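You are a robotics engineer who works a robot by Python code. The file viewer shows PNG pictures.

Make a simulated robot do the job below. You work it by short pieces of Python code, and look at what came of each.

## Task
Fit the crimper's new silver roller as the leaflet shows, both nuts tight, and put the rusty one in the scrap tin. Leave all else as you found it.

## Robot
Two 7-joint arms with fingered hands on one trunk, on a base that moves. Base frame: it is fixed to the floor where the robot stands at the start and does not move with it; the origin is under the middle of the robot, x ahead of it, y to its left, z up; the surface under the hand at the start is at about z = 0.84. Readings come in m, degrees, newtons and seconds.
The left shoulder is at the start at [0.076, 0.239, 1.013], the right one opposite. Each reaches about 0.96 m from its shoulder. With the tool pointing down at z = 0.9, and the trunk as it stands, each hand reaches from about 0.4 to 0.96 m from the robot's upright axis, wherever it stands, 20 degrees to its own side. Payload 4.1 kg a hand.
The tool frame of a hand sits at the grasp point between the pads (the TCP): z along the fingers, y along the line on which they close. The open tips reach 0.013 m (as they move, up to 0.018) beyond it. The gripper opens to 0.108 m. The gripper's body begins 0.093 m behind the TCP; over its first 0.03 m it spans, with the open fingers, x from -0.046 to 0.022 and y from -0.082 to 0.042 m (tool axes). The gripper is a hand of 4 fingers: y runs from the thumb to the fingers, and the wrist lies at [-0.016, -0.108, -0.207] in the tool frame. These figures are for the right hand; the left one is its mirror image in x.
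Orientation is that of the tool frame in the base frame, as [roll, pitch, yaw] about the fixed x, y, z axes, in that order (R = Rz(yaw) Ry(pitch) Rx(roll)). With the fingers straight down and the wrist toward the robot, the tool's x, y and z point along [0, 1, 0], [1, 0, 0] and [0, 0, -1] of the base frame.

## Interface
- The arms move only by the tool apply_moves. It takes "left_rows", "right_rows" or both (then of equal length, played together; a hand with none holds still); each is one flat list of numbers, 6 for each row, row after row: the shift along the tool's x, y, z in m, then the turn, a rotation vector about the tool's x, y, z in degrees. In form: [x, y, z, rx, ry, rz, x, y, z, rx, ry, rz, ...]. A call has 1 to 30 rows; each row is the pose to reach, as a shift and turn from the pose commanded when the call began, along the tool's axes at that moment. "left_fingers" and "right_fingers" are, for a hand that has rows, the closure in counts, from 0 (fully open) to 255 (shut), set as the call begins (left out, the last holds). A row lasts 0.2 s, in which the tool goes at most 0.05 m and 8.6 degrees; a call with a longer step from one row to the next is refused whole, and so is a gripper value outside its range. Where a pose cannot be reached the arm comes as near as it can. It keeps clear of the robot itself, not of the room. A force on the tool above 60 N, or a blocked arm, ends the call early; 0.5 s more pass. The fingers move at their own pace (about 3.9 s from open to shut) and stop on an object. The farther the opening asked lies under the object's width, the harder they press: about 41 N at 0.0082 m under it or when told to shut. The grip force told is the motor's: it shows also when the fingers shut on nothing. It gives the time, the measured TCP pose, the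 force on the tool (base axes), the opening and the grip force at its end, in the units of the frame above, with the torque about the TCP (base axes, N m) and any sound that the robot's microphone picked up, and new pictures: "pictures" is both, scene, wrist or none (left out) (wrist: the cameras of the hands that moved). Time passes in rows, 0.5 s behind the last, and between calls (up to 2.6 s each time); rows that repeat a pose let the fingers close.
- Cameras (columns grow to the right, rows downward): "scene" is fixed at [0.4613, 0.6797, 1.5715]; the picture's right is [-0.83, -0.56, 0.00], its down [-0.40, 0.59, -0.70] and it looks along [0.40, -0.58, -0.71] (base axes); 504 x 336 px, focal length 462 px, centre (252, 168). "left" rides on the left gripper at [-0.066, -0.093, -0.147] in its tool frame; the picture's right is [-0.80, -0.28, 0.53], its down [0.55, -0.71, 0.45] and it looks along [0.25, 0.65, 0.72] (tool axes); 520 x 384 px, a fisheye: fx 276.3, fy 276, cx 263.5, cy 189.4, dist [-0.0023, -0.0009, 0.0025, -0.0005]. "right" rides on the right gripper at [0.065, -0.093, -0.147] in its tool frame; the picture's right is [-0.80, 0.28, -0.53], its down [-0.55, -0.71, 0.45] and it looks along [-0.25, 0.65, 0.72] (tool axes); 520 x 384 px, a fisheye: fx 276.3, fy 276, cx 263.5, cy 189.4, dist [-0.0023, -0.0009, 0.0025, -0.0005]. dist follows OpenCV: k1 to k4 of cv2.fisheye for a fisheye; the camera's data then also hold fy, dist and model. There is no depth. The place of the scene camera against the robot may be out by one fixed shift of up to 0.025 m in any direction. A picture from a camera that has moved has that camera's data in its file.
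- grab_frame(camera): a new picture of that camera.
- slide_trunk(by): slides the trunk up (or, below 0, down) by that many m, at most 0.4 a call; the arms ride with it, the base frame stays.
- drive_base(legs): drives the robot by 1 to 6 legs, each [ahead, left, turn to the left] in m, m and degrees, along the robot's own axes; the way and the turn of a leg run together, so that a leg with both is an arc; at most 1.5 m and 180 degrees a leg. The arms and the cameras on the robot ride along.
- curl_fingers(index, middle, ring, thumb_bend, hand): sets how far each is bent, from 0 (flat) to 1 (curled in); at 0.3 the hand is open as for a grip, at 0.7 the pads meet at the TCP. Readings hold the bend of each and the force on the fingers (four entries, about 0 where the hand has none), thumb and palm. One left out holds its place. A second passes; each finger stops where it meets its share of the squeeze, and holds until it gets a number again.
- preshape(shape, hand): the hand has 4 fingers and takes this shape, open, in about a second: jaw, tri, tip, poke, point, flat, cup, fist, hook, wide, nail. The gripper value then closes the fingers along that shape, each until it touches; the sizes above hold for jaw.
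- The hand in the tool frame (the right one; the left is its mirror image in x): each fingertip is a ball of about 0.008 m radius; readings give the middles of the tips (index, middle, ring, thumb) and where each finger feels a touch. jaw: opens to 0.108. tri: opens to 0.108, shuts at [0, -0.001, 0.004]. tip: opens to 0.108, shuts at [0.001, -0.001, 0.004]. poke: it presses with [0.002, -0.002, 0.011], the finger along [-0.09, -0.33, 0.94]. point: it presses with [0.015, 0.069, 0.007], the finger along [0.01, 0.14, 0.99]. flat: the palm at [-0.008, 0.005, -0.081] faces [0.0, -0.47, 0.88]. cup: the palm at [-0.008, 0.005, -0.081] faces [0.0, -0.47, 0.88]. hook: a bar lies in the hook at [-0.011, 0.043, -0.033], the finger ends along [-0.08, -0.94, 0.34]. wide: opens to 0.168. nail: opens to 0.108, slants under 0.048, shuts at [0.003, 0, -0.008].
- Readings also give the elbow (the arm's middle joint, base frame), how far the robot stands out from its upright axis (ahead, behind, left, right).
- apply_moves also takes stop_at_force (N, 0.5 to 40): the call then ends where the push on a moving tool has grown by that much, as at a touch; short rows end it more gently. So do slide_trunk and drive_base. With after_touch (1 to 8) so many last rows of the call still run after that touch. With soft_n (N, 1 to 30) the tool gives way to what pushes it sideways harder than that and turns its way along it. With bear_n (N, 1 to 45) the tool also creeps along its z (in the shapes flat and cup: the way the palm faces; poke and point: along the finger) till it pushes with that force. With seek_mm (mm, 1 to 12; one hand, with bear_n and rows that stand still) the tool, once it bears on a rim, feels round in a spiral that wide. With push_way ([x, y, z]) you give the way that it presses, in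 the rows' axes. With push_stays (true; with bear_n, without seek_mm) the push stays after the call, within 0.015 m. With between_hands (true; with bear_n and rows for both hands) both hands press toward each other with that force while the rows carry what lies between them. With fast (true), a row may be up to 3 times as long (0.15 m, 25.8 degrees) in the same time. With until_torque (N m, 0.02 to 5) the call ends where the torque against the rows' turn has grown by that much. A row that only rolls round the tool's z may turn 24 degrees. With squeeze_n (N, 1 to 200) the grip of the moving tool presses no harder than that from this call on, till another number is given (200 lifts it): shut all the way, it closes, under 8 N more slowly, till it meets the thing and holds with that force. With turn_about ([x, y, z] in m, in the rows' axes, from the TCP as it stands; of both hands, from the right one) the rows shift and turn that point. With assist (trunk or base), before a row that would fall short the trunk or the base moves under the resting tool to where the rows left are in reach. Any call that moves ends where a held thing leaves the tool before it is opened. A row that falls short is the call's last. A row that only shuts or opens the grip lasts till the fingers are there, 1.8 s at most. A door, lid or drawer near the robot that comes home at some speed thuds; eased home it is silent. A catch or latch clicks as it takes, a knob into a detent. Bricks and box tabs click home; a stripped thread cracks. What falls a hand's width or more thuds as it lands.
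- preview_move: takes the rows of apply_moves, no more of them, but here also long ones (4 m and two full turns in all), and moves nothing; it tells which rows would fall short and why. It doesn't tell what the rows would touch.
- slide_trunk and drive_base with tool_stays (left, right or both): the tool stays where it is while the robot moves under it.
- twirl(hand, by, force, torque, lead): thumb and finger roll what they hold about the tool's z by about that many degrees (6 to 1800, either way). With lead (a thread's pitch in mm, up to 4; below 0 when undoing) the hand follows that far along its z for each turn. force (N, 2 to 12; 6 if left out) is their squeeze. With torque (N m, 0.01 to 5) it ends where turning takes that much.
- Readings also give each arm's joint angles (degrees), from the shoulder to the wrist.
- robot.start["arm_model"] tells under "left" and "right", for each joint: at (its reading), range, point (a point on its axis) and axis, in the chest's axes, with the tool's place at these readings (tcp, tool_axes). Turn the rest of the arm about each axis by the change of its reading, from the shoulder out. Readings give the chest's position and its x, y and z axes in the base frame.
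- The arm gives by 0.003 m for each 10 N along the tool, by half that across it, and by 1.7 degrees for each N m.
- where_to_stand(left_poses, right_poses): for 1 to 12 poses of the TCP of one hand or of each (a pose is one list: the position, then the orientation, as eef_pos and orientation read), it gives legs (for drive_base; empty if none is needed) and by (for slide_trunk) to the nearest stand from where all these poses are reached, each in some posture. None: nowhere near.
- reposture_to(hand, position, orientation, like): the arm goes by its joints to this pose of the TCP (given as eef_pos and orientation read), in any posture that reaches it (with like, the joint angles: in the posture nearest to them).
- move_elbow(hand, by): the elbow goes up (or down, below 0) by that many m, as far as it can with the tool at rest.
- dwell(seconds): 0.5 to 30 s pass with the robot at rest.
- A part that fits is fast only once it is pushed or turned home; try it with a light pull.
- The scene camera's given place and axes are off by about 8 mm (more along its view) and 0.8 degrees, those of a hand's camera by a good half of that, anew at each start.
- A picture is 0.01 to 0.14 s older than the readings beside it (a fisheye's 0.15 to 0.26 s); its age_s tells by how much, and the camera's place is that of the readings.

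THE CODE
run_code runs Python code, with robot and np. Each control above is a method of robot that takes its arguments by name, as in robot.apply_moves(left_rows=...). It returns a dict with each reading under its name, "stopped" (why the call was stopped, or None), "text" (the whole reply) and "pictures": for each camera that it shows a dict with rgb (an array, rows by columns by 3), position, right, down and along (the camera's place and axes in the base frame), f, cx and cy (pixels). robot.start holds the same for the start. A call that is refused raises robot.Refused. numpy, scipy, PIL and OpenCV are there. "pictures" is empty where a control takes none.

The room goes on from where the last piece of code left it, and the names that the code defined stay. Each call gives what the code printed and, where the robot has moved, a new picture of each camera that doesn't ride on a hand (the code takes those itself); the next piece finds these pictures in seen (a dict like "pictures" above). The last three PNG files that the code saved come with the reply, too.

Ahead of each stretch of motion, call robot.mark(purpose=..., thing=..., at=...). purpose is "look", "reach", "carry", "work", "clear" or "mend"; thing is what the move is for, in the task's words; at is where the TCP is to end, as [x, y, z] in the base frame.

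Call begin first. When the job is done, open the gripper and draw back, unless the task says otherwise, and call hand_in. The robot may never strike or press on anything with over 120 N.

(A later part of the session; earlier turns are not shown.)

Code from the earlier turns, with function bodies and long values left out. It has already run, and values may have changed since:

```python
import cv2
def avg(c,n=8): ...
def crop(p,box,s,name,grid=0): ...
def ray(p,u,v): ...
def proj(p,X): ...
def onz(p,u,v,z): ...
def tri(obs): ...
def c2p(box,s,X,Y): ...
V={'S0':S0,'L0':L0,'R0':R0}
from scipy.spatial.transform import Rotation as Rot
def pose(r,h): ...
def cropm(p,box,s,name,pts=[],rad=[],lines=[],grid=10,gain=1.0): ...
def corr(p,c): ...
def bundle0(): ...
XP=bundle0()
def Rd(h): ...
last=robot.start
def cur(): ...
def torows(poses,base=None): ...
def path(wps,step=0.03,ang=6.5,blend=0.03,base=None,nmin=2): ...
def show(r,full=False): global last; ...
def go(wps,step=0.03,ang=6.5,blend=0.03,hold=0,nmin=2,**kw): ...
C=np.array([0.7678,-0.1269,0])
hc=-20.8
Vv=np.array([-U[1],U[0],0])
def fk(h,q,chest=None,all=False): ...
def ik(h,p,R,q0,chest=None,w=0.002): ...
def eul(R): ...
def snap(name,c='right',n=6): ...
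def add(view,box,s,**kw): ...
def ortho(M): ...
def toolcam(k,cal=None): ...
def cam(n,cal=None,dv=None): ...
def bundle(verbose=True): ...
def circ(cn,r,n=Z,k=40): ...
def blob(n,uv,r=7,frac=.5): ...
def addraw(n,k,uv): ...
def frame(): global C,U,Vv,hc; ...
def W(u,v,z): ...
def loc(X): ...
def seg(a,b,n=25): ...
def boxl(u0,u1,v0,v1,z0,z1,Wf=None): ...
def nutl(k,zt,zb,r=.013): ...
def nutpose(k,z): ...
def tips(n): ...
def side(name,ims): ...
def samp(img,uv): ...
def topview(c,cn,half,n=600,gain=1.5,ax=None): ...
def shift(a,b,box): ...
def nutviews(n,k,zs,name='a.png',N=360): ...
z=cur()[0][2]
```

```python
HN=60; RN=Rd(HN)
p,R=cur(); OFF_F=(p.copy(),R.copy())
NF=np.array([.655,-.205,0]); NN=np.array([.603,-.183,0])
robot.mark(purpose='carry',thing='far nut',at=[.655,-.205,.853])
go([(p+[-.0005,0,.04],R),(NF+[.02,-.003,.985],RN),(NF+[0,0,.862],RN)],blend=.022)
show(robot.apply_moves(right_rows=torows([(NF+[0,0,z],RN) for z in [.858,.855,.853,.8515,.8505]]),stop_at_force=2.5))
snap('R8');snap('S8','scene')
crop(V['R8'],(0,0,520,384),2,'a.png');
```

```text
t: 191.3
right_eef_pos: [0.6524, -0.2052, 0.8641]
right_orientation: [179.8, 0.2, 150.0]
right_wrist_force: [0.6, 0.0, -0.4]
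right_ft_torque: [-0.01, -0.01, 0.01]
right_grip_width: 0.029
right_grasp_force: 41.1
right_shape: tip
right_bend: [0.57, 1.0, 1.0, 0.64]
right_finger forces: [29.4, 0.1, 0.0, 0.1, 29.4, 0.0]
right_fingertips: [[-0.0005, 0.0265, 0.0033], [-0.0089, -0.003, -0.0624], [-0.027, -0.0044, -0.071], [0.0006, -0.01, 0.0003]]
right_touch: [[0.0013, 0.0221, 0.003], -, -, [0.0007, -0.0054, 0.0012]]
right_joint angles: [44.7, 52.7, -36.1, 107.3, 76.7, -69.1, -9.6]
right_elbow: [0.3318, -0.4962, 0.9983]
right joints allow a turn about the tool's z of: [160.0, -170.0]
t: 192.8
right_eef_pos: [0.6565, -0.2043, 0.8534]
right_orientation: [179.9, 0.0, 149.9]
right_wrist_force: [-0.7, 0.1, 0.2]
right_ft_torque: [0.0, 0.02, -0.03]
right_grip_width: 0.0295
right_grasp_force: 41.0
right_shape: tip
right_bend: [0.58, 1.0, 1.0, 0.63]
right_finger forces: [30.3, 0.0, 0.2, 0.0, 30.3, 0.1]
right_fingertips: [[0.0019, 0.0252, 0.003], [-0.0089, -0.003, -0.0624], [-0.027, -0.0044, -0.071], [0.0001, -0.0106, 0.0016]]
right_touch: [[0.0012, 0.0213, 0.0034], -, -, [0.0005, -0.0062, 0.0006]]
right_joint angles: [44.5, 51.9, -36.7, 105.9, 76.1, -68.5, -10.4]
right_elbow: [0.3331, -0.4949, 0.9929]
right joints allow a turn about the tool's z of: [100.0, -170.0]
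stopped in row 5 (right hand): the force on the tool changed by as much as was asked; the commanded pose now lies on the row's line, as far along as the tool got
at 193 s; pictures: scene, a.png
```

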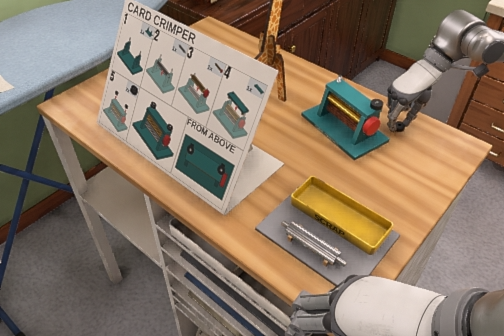

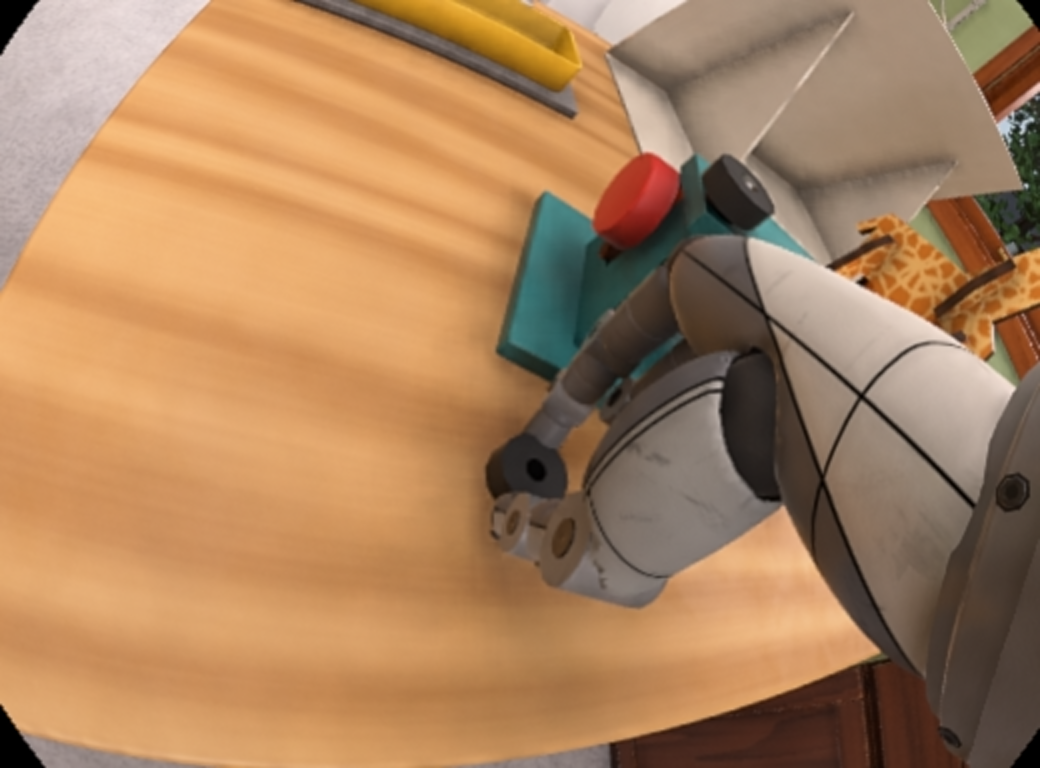

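```python
CMD=None
def base(): return CMD if CMD is not None else cur()
def run(ps,**kw):
    global CMD
    r=robot.apply_moves(right_rows=torows(ps,base()),**kw); show(r)
    CMD=None if (r['stopped'] or any(k in kw for k in ['bear_n','soft_n'])) else (np.array(ps[-1][0],float),ps[-1][1])
    if CMD is not None: 
        p,R=cur(); print('  meas-cmd',p-CMD[0],Rot.from_matrix(R@CMD[1].T).as_rotvec(degrees=True).round(2))
    return r
def go(wps,step=0.03,ang=6.5,blend=0.03,hold=0,pre=0,nmin=2,**kw):
    ps=path(wps,step,ang,blend,base=base(),nmin=nmin); return run([base()]*pre+ps+[ps[-1]]*hold,**kw)
def mark(pu,th,at): robot.mark(purpose=pu,thing=th,at=[round(float(x),4) for x in at])
p,R=cur()
mark('clear','far nut',p+[0,0,.03])
run([(p,R)],right_fingers=150,squeeze_n=8)
snap('R9')
cropm(cam('R9'),(215,185,315,300),8,'a.png',gain=1.4);
```

```text
t: 194.3
right_eef_pos: [0.6564, -0.2044, 0.8532]
right_orientation: [179.9, 0.0, 149.9]
right_wrist_force: [-1.0, -0.1, 0.9]
right_mean force: [0.04, -0.06, 0.58]
right_ft_torque: [0.0, 0.03, -0.02]
right_grip_width: 0.0503
right_grasp_force: 0.0
right_shape: tip
right_bend: [0.5, 0.93, 0.96, 0.52]
right_finger forces: [0.0, 0.1, 0.0, 0.0, 0.0, 0.0]
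right_fingertips: [[-0.0001, 0.0348, 0.0037], [-0.01, -0.0039, -0.0521], [-0.027, -0.0086, -0.0612], [-0.0016, -0.0304, 0.0009]]
right_joint angles: [44.5, 51.8, -36.7, 105.9, 76.1, -68.5, -10.4]
right_elbow: [0.3323, -0.4934, 0.993]
right joints allow a turn about the tool's z of: [100.0, -170.0]
  meas-cmd [-0.0001 -0.0001 -0.0002] [0. 0. 0.]
at 194 s; pictures: scene, a.png
```

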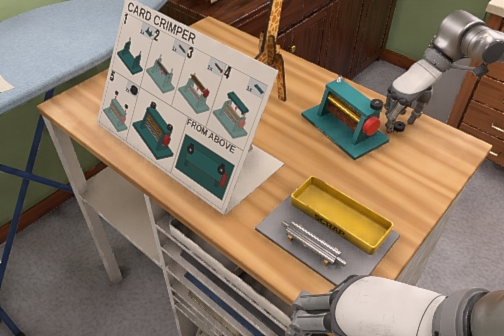

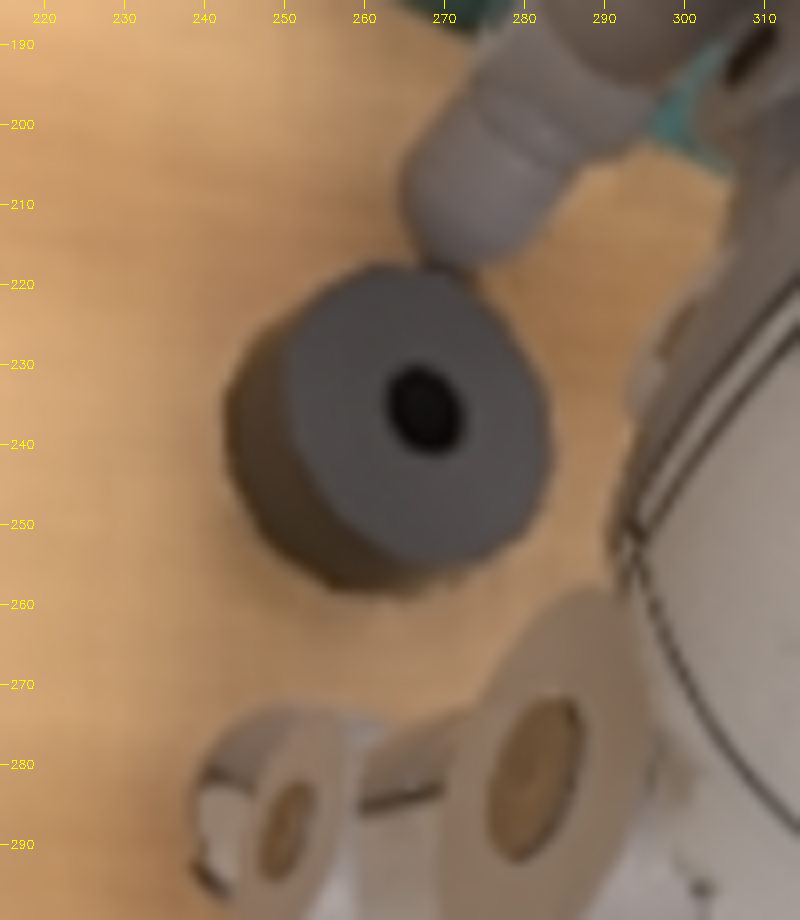

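```python
def dark(n,uv,r=8):
    a=-V[n]['rgb'].mean(2); u,v=int(round(uv[0])),int(round(uv[1])); w=a[v-r:v+r+1,u-r:u+r+1]
    bg=np.percentile(w,30); th=(bg+w.max())/2; m=np.clip((w-th)/(w.max()-th)*1.5+.5,0,1); yy,xx=np.mgrid[-r:r+1,-r:r+1]; m*= (xx**2+yy**2<=r*r)
    return (u+(m*xx).sum()/m.sum(),v+(m*yy).sum()/m.sum())
uv=dark('R9',(267.5,235.5)); addraw('R9','nutF',uv); print(uv,onz(cam('R9'),*uv,.853))
p,R=base()
tgt=nutpose('studN',.9472)
mark('reach','near nut',tgt)
go([(np.r_[p[:2],.985],RN),(nutpose('studN',.985),RN),(nutpose('studN',.956),RN)],blend=.02,step=.028)
snap('R10')
c=cam('R10'); uv=blob('R10',proj(c,XP['studN'])); print(uv,proj(c,XP['studN']))
nutviews('R10','studN',[.9455,.947],'b.png')
crop(V['R10'],(0,0,520,384),2,'a.png');
```

```text
(np.float64(267.5821918497228), np.float64(235.92718929317203)) [ 0.6607 -0.1986  0.853 ]
t: 197.0
right_eef_pos: [0.7031, -0.1244, 0.9563]
right_orientation: [-179.9, -0.1, 150.1]
right_wrist_force: [-0.4, -0.1, 0.0]
right_ft_torque: [-0.02, 0.01, 0.04]
right_grip_width: 0.047
right_grasp_force: 0.0
right_shape: tip
right_bend: [0.53, 0.93, 0.95, 0.52]
right_finger forces: [0.0, 0.0, 0.0, 0.1, 0.1, 0.0]
right_fingertips: [[0.0009, 0.0307, 0.0042], [-0.0099, -0.0039, -0.0513], [-0.0271, -0.0086, -0.0595], [-0.0016, -0.0304, 0.0009]]
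right_joint angles: [60.9, 44.1, -38.8, 97.8, 78.1, -76.0, -3.9]
right_elbow: [0.4071, -0.4305, 1.0445]
right joints allow a turn about the tool's z of: [210.0, -90.0]
  meas-cmd [-0.0009 -0.0001  0.0003] [-0.04  0.14  0.1 ]
(np.float64(259.77312866804823), np.float64(248.21527211705532)) [258.0372 248.6471]
at 197 s; pictures: scene, b.png, a.png
```

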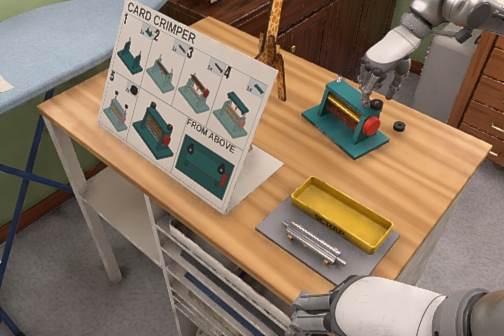

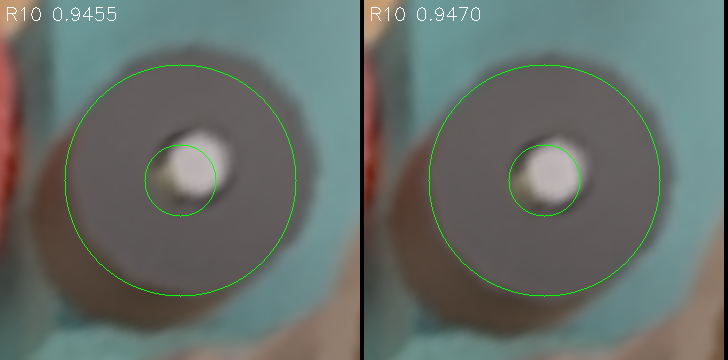

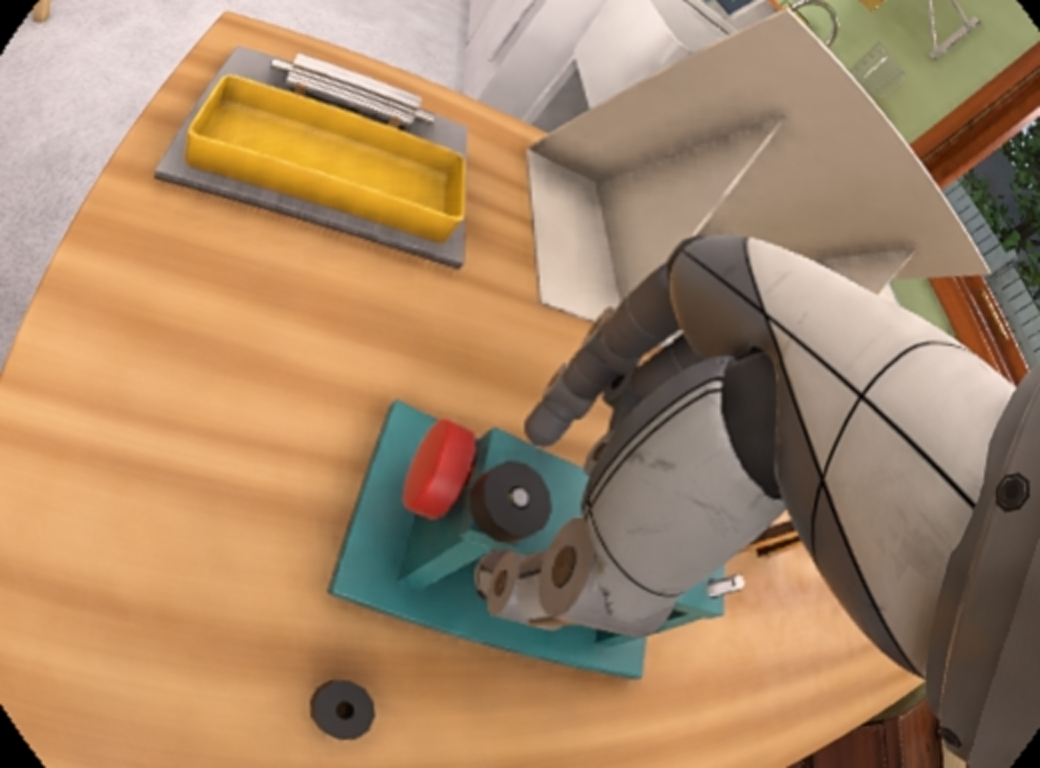

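```python
go([(nutpose('studN',.9468)+[.0007,0,0],RN)],step=.008,hold=1)
mark('work','near nut',nutpose('studN',.958))
for i in range(4):
    r=show(robot.twirl(hand='right',by=-1620,force=10 if i==0 else 8,lead=-1.5)); CMD=None
    if r['stopped']: break
snap('R11');snap('S11','scene')
side('a.png',[cropm(cam('R11'),(215,205,305,300),8,'/tmp/x.jpg',gain=1.4),cropm(cam('S11'),(345,65,405,125),12,'/tmp/x.jpg',gain=1.4)])
z=cur()[0][2]; nutviews('R11','studN',[z-.0015,z,z+.0015],'b.png')
```

```text
t: 198.2
right_eef_pos: [0.7046, -0.125, 0.9469]
right_orientation: [-179.9, -0.1, 150.1]
right_wrist_force: [1.2, 0.0, 0.8]
right_ft_torque: [0.0, -0.01, 0.03]
right_grip_width: 0.047
right_grasp_force: 0.0
right_shape: tip
right_bend: [0.53, 0.93, 0.95, 0.52]
right_finger forces: [0.1, 0.0, 0.1, 0.0, 0.0, 0.1]
right_fingertips: [[0.0009, 0.0307, 0.0042], [-0.0099, -0.0039, -0.0513], [-0.0271, -0.0086, -0.0595], [-0.0016, -0.0304, 0.0009]]
right_joint angles: [60.3, 43.8, -39.1, 97.3, 77.4, -75.2, -4.4]
right_elbow: [0.4056, -0.4283, 1.0427]
right joints allow a turn about the tool's z of: [180.0, -90.0]
  meas-cmd [-0.0001 -0.0007  0.0001] [-0.04  0.14  0.1 ]
t: 265.2
right_eef_pos: [0.7041, -0.1221, 0.9496]
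right_orientation: [178.6, -0.8, -140.1]
right_wrist_force: [-0.4, 0.4, 0.0]
right_mean force: [-0.43, -0.01, -0.38]
right_ft_torque: [-0.02, -0.03, -0.02]
right_grip_width: 0.0819
right_grasp_force: 0.1
right_shape: tip
right_bend: [0.41, 0.93, 0.95, 0.39]
right_finger forces: [0.1, 0.1, 0.0, 0.0, 0.0, 0.1]
right_fingertips: [[-0.0003, 0.0464, 0.0052], [-0.0099, -0.0039, -0.0513], [-0.0271, -0.0086, -0.0595], [-0.0048, -0.0473, 0.0032]]
right_joint angles: [79.8, 31.8, -49.3, 53.9, 112.3, -105.1, -85.7]
right_elbow: [0.4679, -0.3211, 1.1259]
fingers rolled: -790.0
strokes: 5
t: 309.3
right_eef_pos: [0.7039, -0.1243, 0.9568]
right_orientation: [178.2, -0.6, -140.1]
right_wrist_force: [0.1, 0.6, -0.4]
right_ft_torque: [0.02, -0.02, 0.0]
right_grip_width: 0.0255
right_grasp_force: 8.6
right_shape: tip
right_bend: [0.62, 1.0, 1.0, 0.61]
right_finger forces: [6.2, 0.0, 0.1, 0.0, 6.3, 0.1]
right_fingertips: [[-0.0001, 0.0195, 0.0045], [-0.0094, -0.003, -0.0624], [-0.0277, -0.0038, -0.0709], [-0.0008, -0.0199, 0.0028]]
right_touch: [[0.0006, 0.0129, 0.0041], -, -, [0.0, -0.0144, 0.0024]]
right_joint angles: [79.8, 31.7, -47.6, 53.7, 111.7, -106.2, -85.1]
right_elbow: [0.4651, -0.3157, 1.1284]
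fingers rolled: -540.0
strokes: 4
stopped: it has come off its thread and is still held
at 309 s; pictures: scene, a.png, b.png
```

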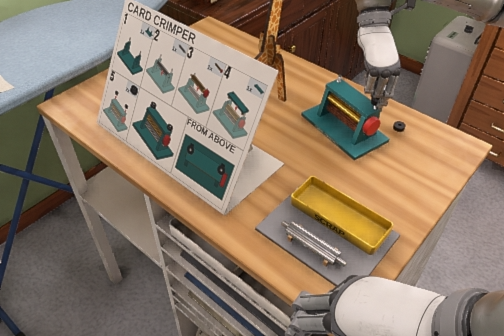

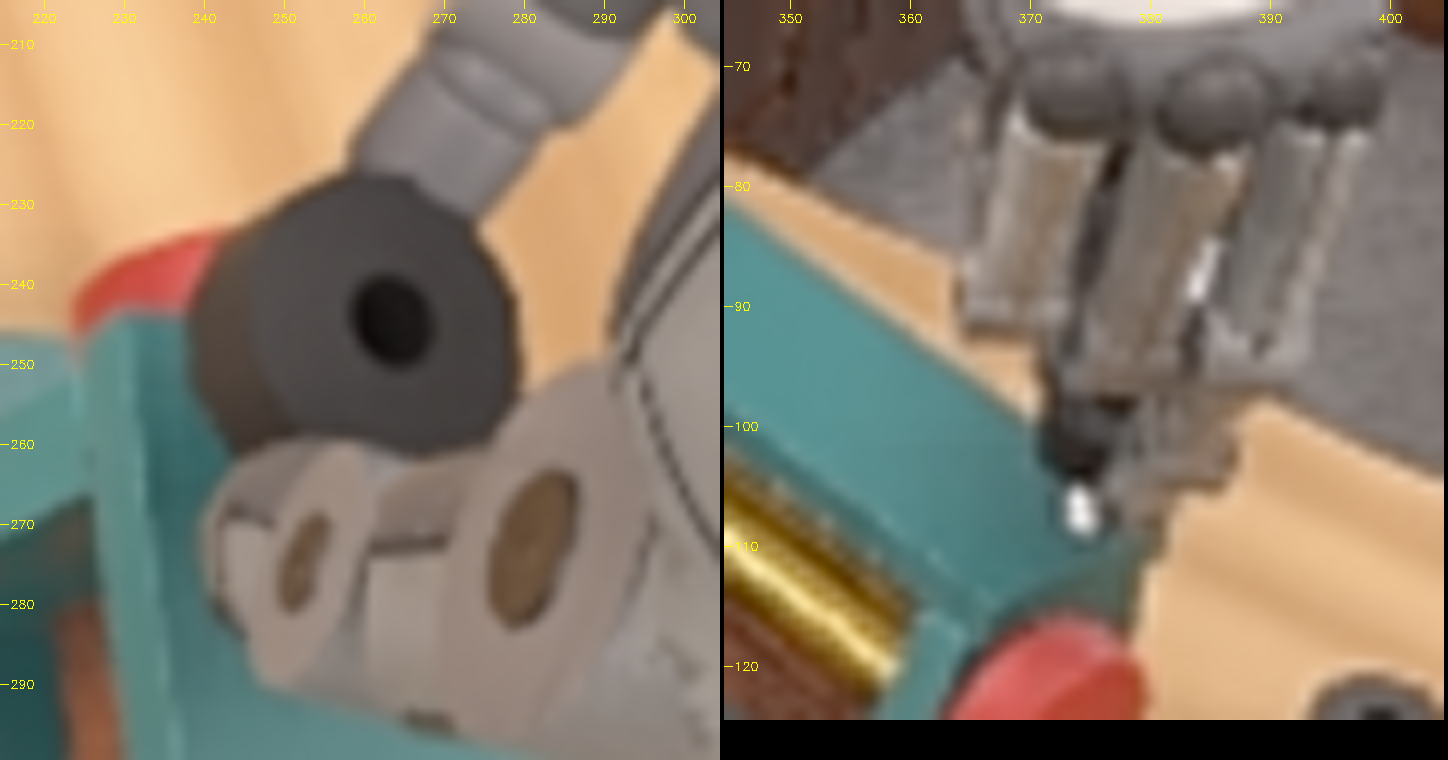

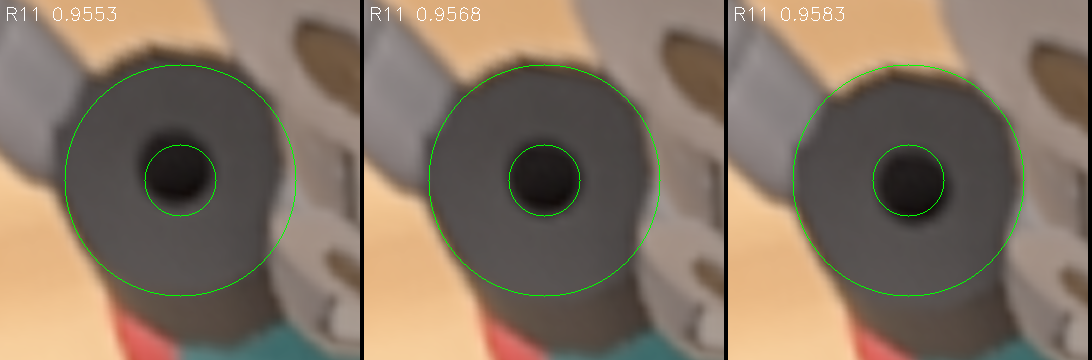

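```python
p,R=cur(); OFF_N=(p.copy(),R.copy())
mark('carry','near nut',NN+[0,0,.853])
go([(p+[0,0,.036],R),(NN+[.015,.008,.975],Rd(85)),(NN+[0,0,.861],RN)],blend=.02,squeeze_n=8,ang=7)
run([(NN+[0,0,z],RN) for z in [.858,.855,.8535,.852,.851]],stop_at_force=2.5)
snap('R12')
crop(V['R12'],(0,0,520,384),2,'a.png');crop(V['R11'],(0,0,520,384),2,'b.png');
```

```text
t: 312.8
right_eef_pos: [0.6031, -0.1823, 0.8623]
right_orientation: [179.6, -0.1, 150.0]
right_wrist_force: [0.0, -0.8, 0.2]
right_ft_torque: [0.01, 0.0, 0.0]
right_grip_width: 0.0257
right_grasp_force: 7.8
right_shape: tip
right_bend: [0.62, 1.0, 1.0, 0.61]
right_finger forces: [6.4, 0.0, 0.0, 0.1, 6.4, 0.1]
right_fingertips: [[-0.0001, 0.0195, 0.0045], [-0.0094, -0.003, -0.0624], [-0.0277, -0.0038, -0.0709], [-0.0008, -0.0199, 0.0028]]
right_touch: [[0.0007, 0.0131, 0.0038], -, -, [-0.0006, -0.0143, 0.0031]]
right_joint angles: [50.3, 62.6, -51.3, 118.2, 76.5, -56.3, 2.0]
right_elbow: [0.32, -0.5315, 1.0532]
right joints allow a turn about the tool's z of: [150.0, -180.0]
  meas-cmd [0.0001 0.0007 0.0013] [ 0.4  -0.11 -0.  ]
t: 314.5
right_eef_pos: [0.6036, -0.1834, 0.854]
right_orientation: [179.7, 0.0, 150.0]
right_wrist_force: [-0.4, 0.4, 0.4]
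right_ft_torque: [0.03, 0.02, 0.02]
right_grip_width: 0.0261
right_grasp_force: 7.8
right_shape: tip
right_bend: [0.62, 1.0, 1.0, 0.6]
right_finger forces: [6.5, 0.0, 0.0, 0.1, 6.6, 0.0]
right_fingertips: [[0.0007, 0.018, 0.004], [-0.0094, -0.003, -0.0624], [-0.0277, -0.0038, -0.0709], [-0.0008, -0.0199, 0.0028]]
right_touch: [[0.001, 0.0134, 0.0049], -, -, [-0.002, -0.0144, 0.0038]]
right_joint angles: [49.6, 62.3, -51.6, 117.8, 75.8, -55.8, 1.5]
right_elbow: [0.318, -0.529, 1.0518]
right joints allow a turn about the tool's z of: [150.0, -180.0]
stopped in row 5 (right hand): the force on the tool changed by as much as was asked; the commanded pose now lies on the row's line, as far along as the tool got
at 315 s; pictures: scene, a.png, b.png
```

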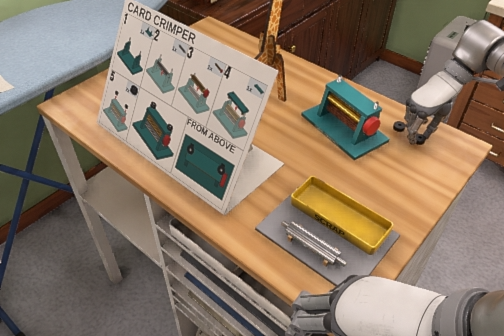

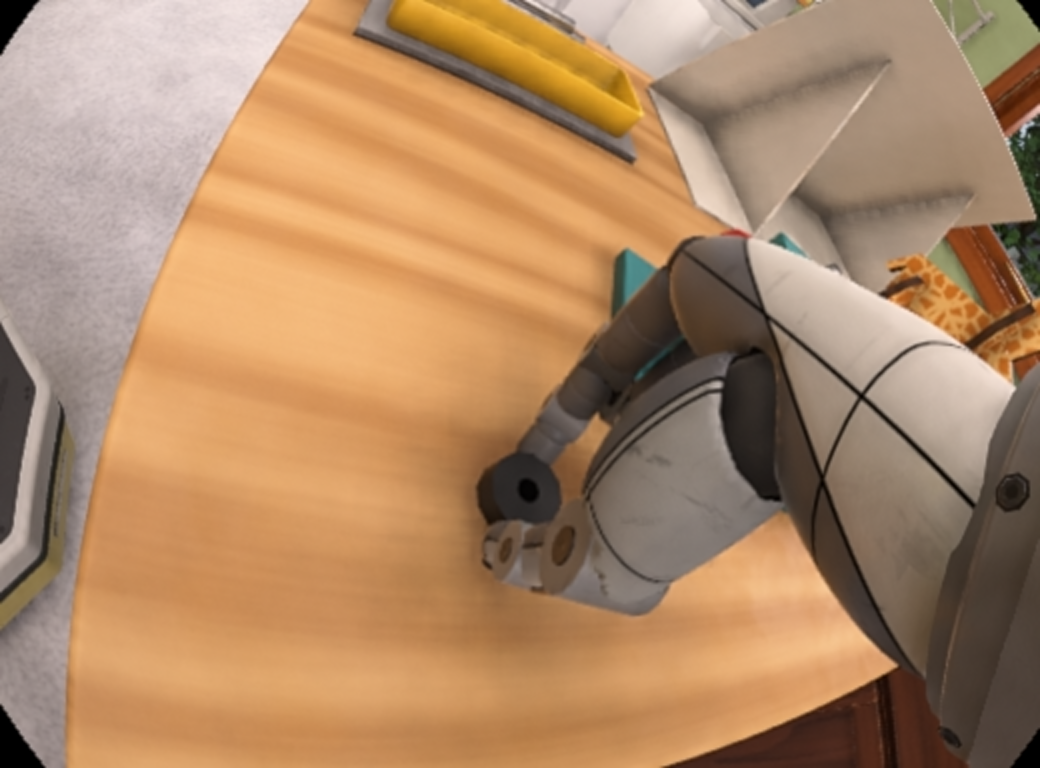

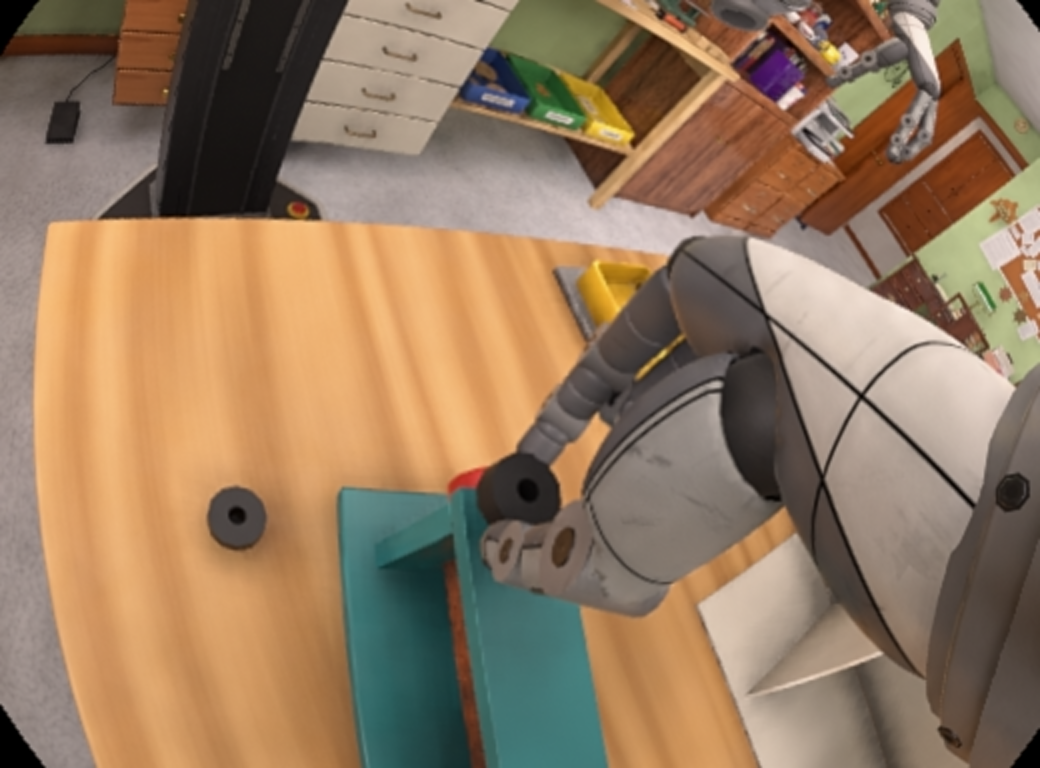

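```python
cropm(cam('R9'),(240,65,400,200),9,'a.png',gain=1.6)
cropm(cam('R10'),(150,190,385,375),6,'b.png',gain=1.4)
cropm(cam('R11'),(95,225,310,384),7,'c.png',gain=1.5);
```

```text
at 315 s; pictures: a.png, b.png, c.png
```

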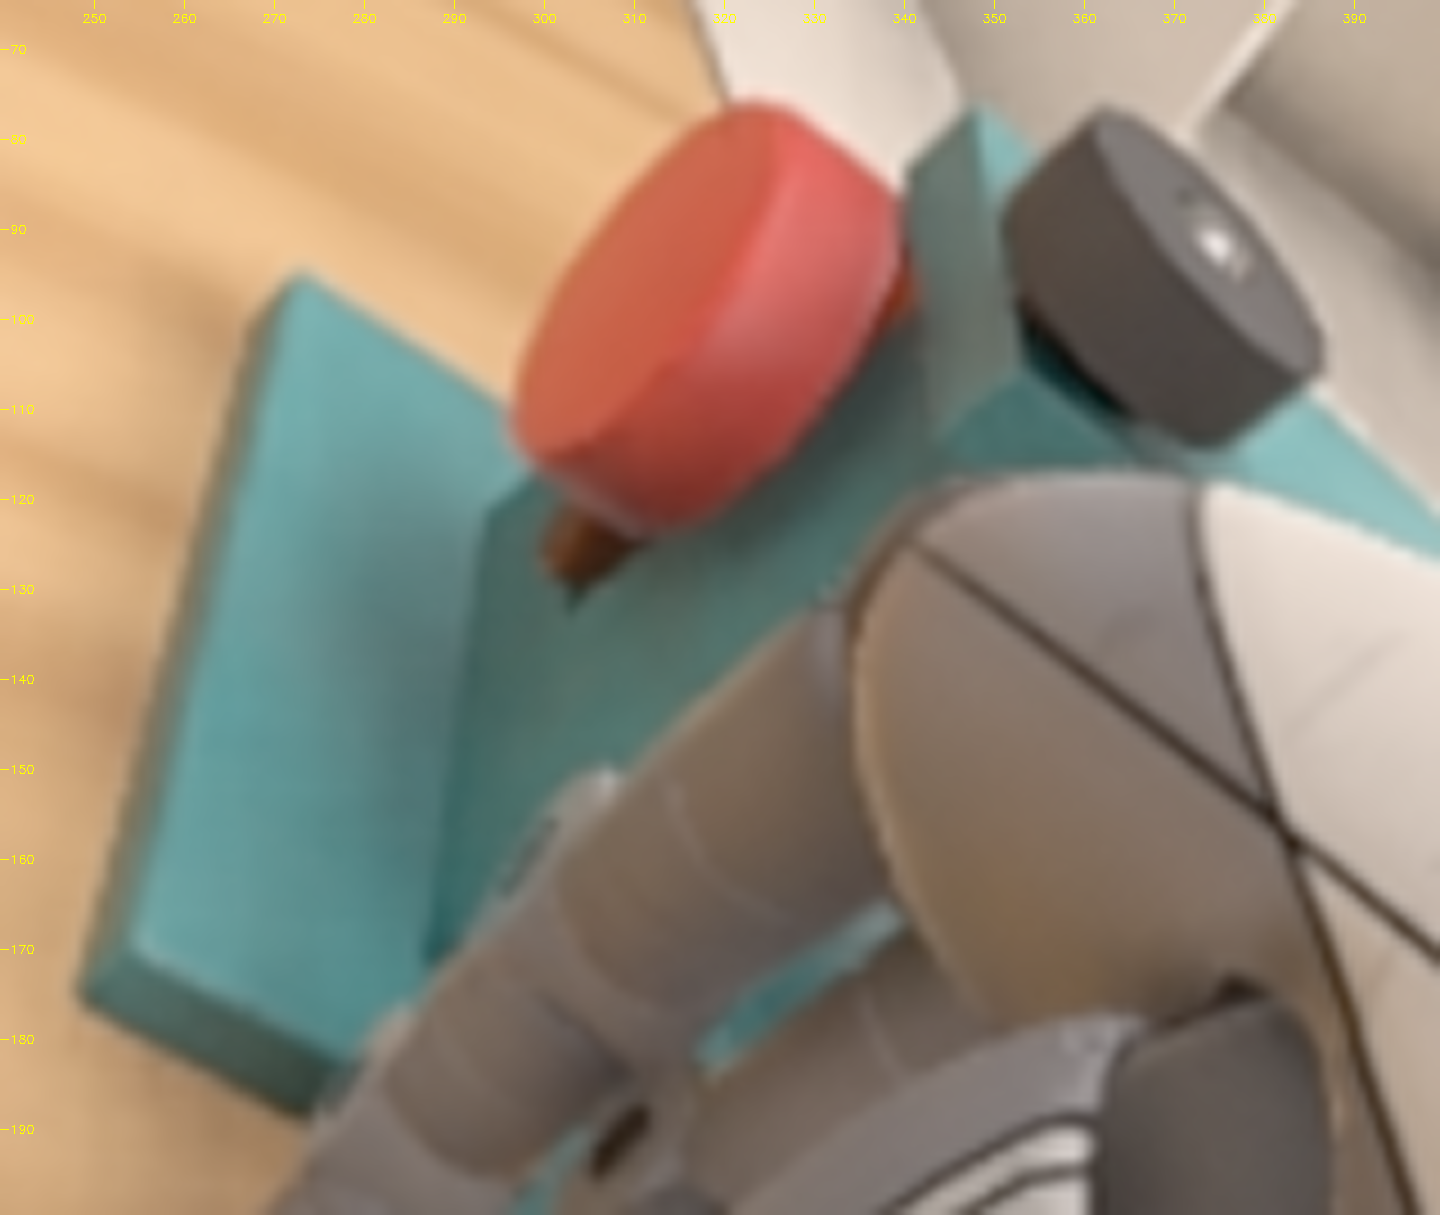

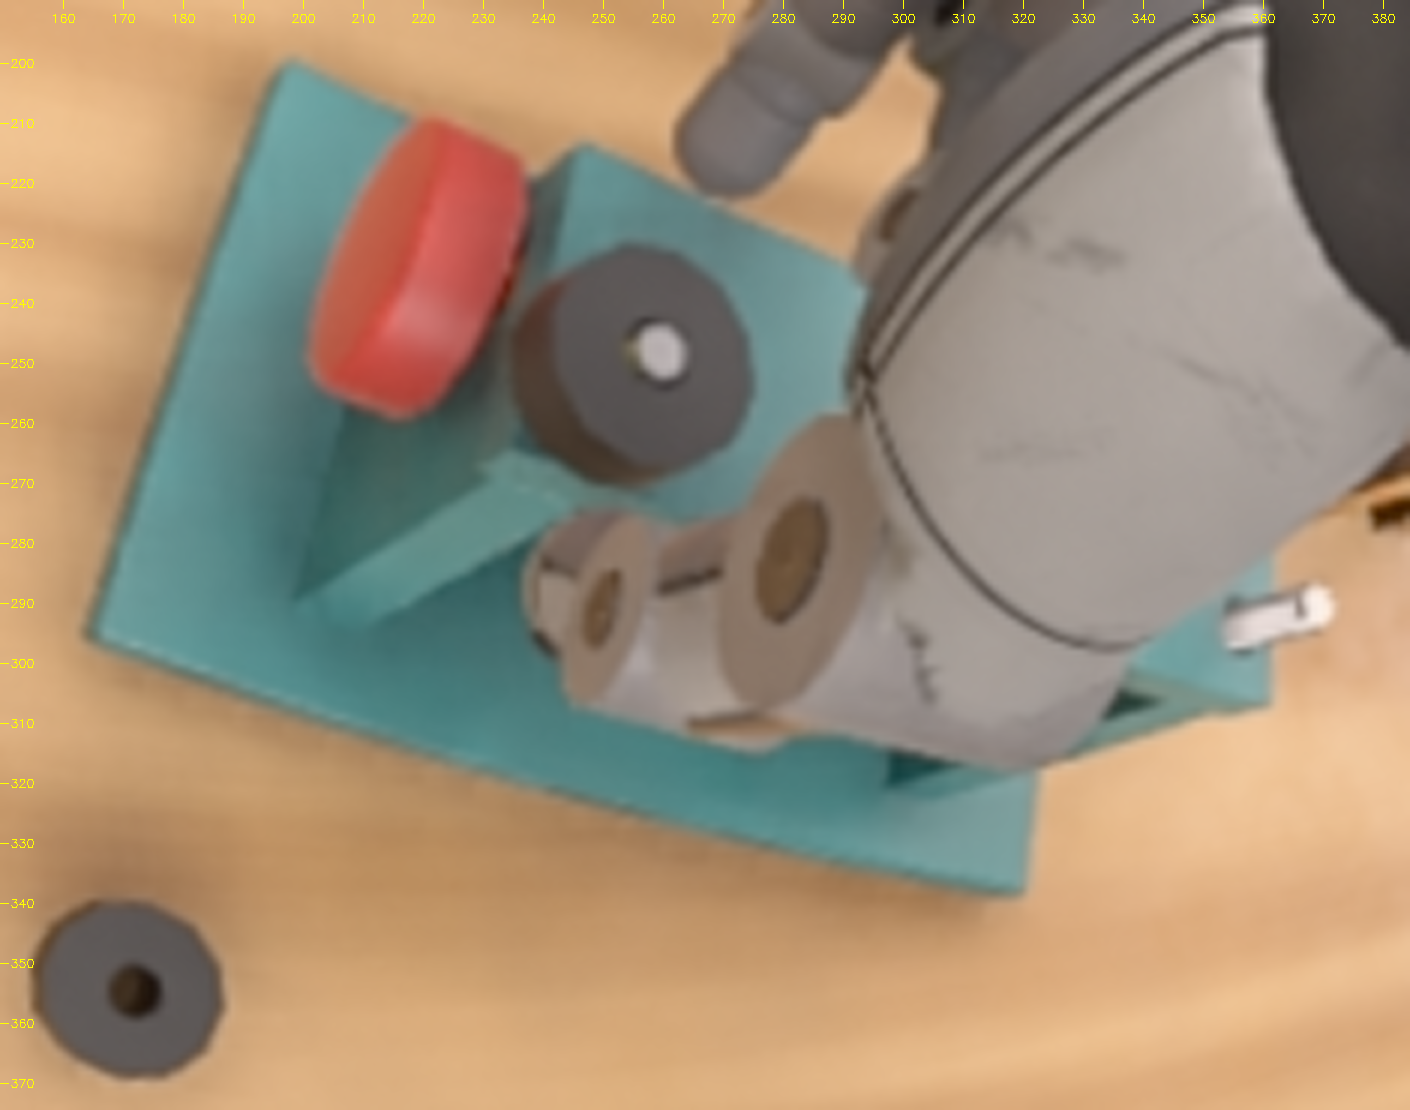

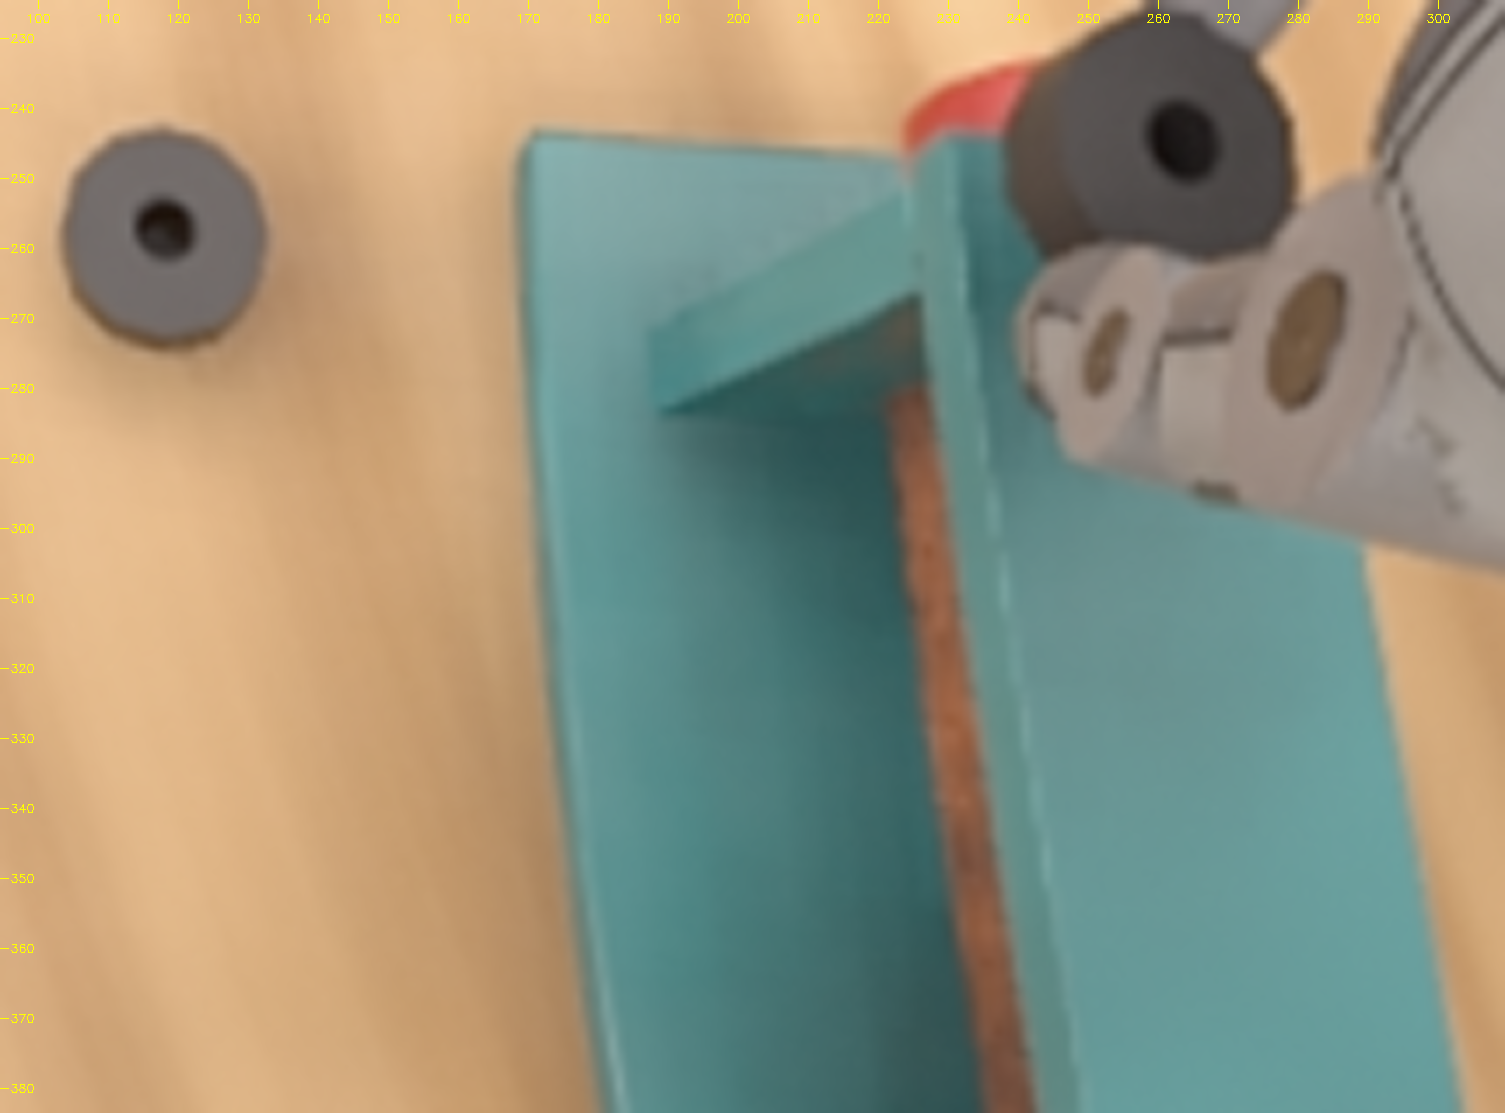

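```python
add('R9',(240,65),9,baseNL=(298,266),baseNR=(130,945),capNL=(978,100),capNR=(1022,372),capNRb=(932,447),capNLb=(905,172),tabNR=(76,995))
add('R10',(150,190),6,baseNL=(287,57),baseNR=(98,637),baseFR=(1026,892),capNL=(580,141),capFR=(1271,700),tabNR=(84,640))
add('R11',(95,225),7,baseNR=(534,130),capNR=(950,131),capNRb=(912,160))
addraw('R10','studN',blob('R10',(259.8,248.2)))
addraw('R10','nutF',dark('R10',c2p((150,190),6,135,990),7)); addraw('R11','nutF',dark('R11',c2p((95,225),7,165,229),7))
addraw('R10','studF',c2p((150,190),6,1319,606))
bundle(); frame(); print(C,hc)
for k in ['studN','studF','capFL','capNL','capNR','capNRb','baseNL','baseFR','tabNR']: print(k,loc(XP[k]))
def onplane(p,u,v,X0,n):
    d=ray(p,u,v); return p['position']+d*((X0-p['position'])@n)/(d@n)
print('rusty stub end',loc(onplane(cam('R9'),*c2p((240,65),9,560,545),C,Vv)))
print('knob face',loc(tri([(cam('R9'),*c2p((240,65),9,645,282)),(cam('R10'),*c2p((150,190),6,374,252)),(cam('R1'),*c2p((225,195),14,412,548)),(cam('S0'),*c2p((310,65),14,875,870))])[0]))
```

```text
resid matA R1 [-0.059   0.9828]
  resid capNL S0 [ 0.8894 -0.0656]
  resid capNL R10 [-0.0466  1.3195]
S [-0.0145  0.0031  0.0081 -0.0078  0.0005 -0.0021] [0.0033 0.0034 0.0021 0.0034 0.0034 0.0022]
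L [-0.0007 -0.004   0.0071  0.0077 -0.0015 -0.0037] [0.0008 0.0009 0.0012 0.0027 0.0026 0.0016]
R [-0.0019 -0.0003  0.0006 -0.0004  0.005  -0.0035] [0.0005 0.0006 0.0006 0.0015 0.0016 0.0013]
cost 74.43851862363607 152
matA [0.7741 0.2383 0.8435] [0.0007 0.0006 0.0008]
matB [0.5564 0.2621 0.8433] [0.0005 0.0006 0.0008]
matC [0.5376 0.0945 0.8433] [0.0004 0.0005 0.0008]
rfar [0.7327 0.2083 0.8603] [0.0006 0.0005 0.0008]
rnear [0.5922 0.2233 0.8606] [0.0005 0.0006 0.0008]
leafR [0.8204 0.0561 0.8407] [0.0006 0.0005 0.0008]
baseNL [ 0.6987 -0.0418  0.8494] [0.0004 0.0004 0.0007]
matD [0.7549 0.0705 0.8435] [0.0006 0.0005 0.0008]
chNL [ 0.7159 -0.0756  0.8522] [0.0009 0.0007 0.0012]
baseFL [ 0.8746 -0.1101  0.8494] [0.0009 0.0009 0.0007]
baseNR [ 0.6598 -0.1435  0.8494] [0.0003 0.0003 0.0007]
baseFR [ 0.8349 -0.2112  0.8495] [0.0006 0.0005 0.0008]
studN [ 0.7034 -0.1244  0.9479] [0.0003 0.0003 0.0007]
studF [ 0.8147 -0.1679  0.948 ] [0.0005 0.0004 0.0007]
capFL [ 0.8337 -0.1407  0.9331] [0.0009 0.0005 0.0012]
capNL [ 0.7059 -0.0926  0.9323] [0.0004 0.0004 0.0007]
nutF [ 0.659  -0.1986  0.8536] [0.0004 0.0003 0.0008]
capNR [ 0.6915 -0.1327  0.9313] [0.0004 0.0004 0.0007]
capNRb [ 0.6916 -0.1323  0.9212] [0.0004 0.0004 0.0007]
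tabNR [ 0.6596 -0.1434  0.8406] [0.0005 0.0005 0.001 ]
[ 0.767  -0.1267  0.    ] -21.3574291821376
studN [-0.06   -0.0211  0.9479]
studF [ 0.0595 -0.0211  0.948 ]
capFL [0.0673 0.0112 0.9331]
capNL [-0.0693  0.0095  0.9323]
capNR [-0.0681 -0.0331  0.9313]
capNRb [-0.0681 -0.0327  0.9212]
baseNL [-0.0945  0.0541  0.8494]
baseFR [ 0.0941 -0.054   0.8495]
tabNR [-0.094  -0.0547  0.8406]
rusty stub end [-0.0691 -0.      0.872 ]
knob face [-0.0821 -0.0002  0.9013]
at 315 s; pictures: none, as the robot has not moved
```

```python
p,R=cur()
mark('clear','near nut',p+[0,0,.03])
run([(p,R)],right_fingers=150)
snap('R13'); uv=dark('R13',proj(cam('R13'),np.r_[p[:2],.854])); uv=dark('R13',uv); addraw('R13','nutN',uv); print(uv,onz(cam('R13'),*uv,.854))
HC=hc+90; RC=Rd(HC)
capg=W(-.001,-.011,.9305)
mark('reach','cap',capg)
go([(np.r_[p[:2],.95],RN),(W(-.09,-.011,.995),RC),(W(-.001,-.011,.985),RC)],blend=.04)
show(robot.preshape(shape='tri',hand='right'))
snap('R14');snap('S14','scene')
crop(V['R14'],(0,0,520,384),3,'a.png',20);
```

```text
t: 316.1
right_eef_pos: [0.6037, -0.1833, 0.8537]
right_orientation: [179.6, 0.0, 150.0]
right_wrist_force: [-0.4, 0.5, -0.1]
right_mean force: [-0.06, -0.12, 0.38]
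right_ft_torque: [-0.03, -0.02, 0.0]
right_grip_width: 0.0449
right_grasp_force: 0.1
right_shape: tip
right_bend: [0.53, 0.93, 0.95, 0.54]
right_finger forces: [0.0, 0.0, 0.0, 0.0, 0.0, 0.0]
right_fingertips: [[0.0005, 0.0297, 0.0037], [-0.0091, -0.0049, -0.0515], [-0.0272, -0.0066, -0.0602], [-0.0018, -0.0294, 0.0028]]
right_joint angles: [49.5, 62.3, -51.6, 117.8, 75.8, -55.7, 1.5]
right_elbow: [0.3156, -0.5284, 1.0472]
right joints allow a turn about the tool's z of: [150.0, -180.0]
  meas-cmd [ 0.0001  0.0001 -0.0003] [ 0.09 -0.05 -0.  ]
(np.float64(264.0850831059813), np.float64(244.4896246220866)) [ 0.6027 -0.1836  0.854 ]
t: 318.9
right_eef_pos: [0.7613, -0.1359, 0.9806]
right_orientation: [-180.0, -0.1, 158.7]
right_wrist_force: [0.4, 0.8, 0.7]
right_ft_torque: [-0.01, -0.04, 0.0]
right_grip_width: 0.0454
right_grasp_force: 0.1
right_shape: tip
right_bend: [0.53, 0.93, 0.95, 0.53]
right_finger forces: [0.1, 0.1, 0.1, 0.0, 0.0, 0.0]
right_fingertips: [[0.0005, 0.0297, 0.0037], [-0.0101, -0.0043, -0.0506], [-0.0271, -0.0082, -0.0601], [-0.0018, -0.0294, 0.0028]]
right_joint angles: [74.0, 43.7, -48.4, 76.8, 94.6, -73.0, -24.7]
right_elbow: [0.4377, -0.4012, 1.1168]
right joints allow a turn about the tool's z of: [180.0, -40.0]
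  meas-cmd [-0.0007  0.0006 -0.0044] [0.04 0.09 0.06]
t: 319.8
right_eef_pos: [0.7612, -0.1363, 0.9803]
right_orientation: [-179.9, 0.1, 158.6]
right_wrist_force: [-0.5, 0.2, 0.4]
right_ft_torque: [-0.01, -0.01, -0.01]
right_grip_width: 0.1018
right_grasp_force: 0.0
right_shape: tri
right_bend: [0.31, 0.34, 0.95, 0.31]
right_finger forces: [0.0, 0.0, 0.1, 0.0, 0.0, 0.0]
right_fingertips: [[0.009, 0.0612, 0.005], [-0.0096, 0.0564, 0.005], [-0.0271, -0.0082, -0.0601], [-0.0072, -0.0609, 0.0028]]
right_joint angles: [73.9, 43.8, -48.4, 77.0, 94.4, -72.9, -24.5]
right_elbow: [0.4377, -0.4012, 1.1168]
at 320 s; pictures: scene, a.png
```

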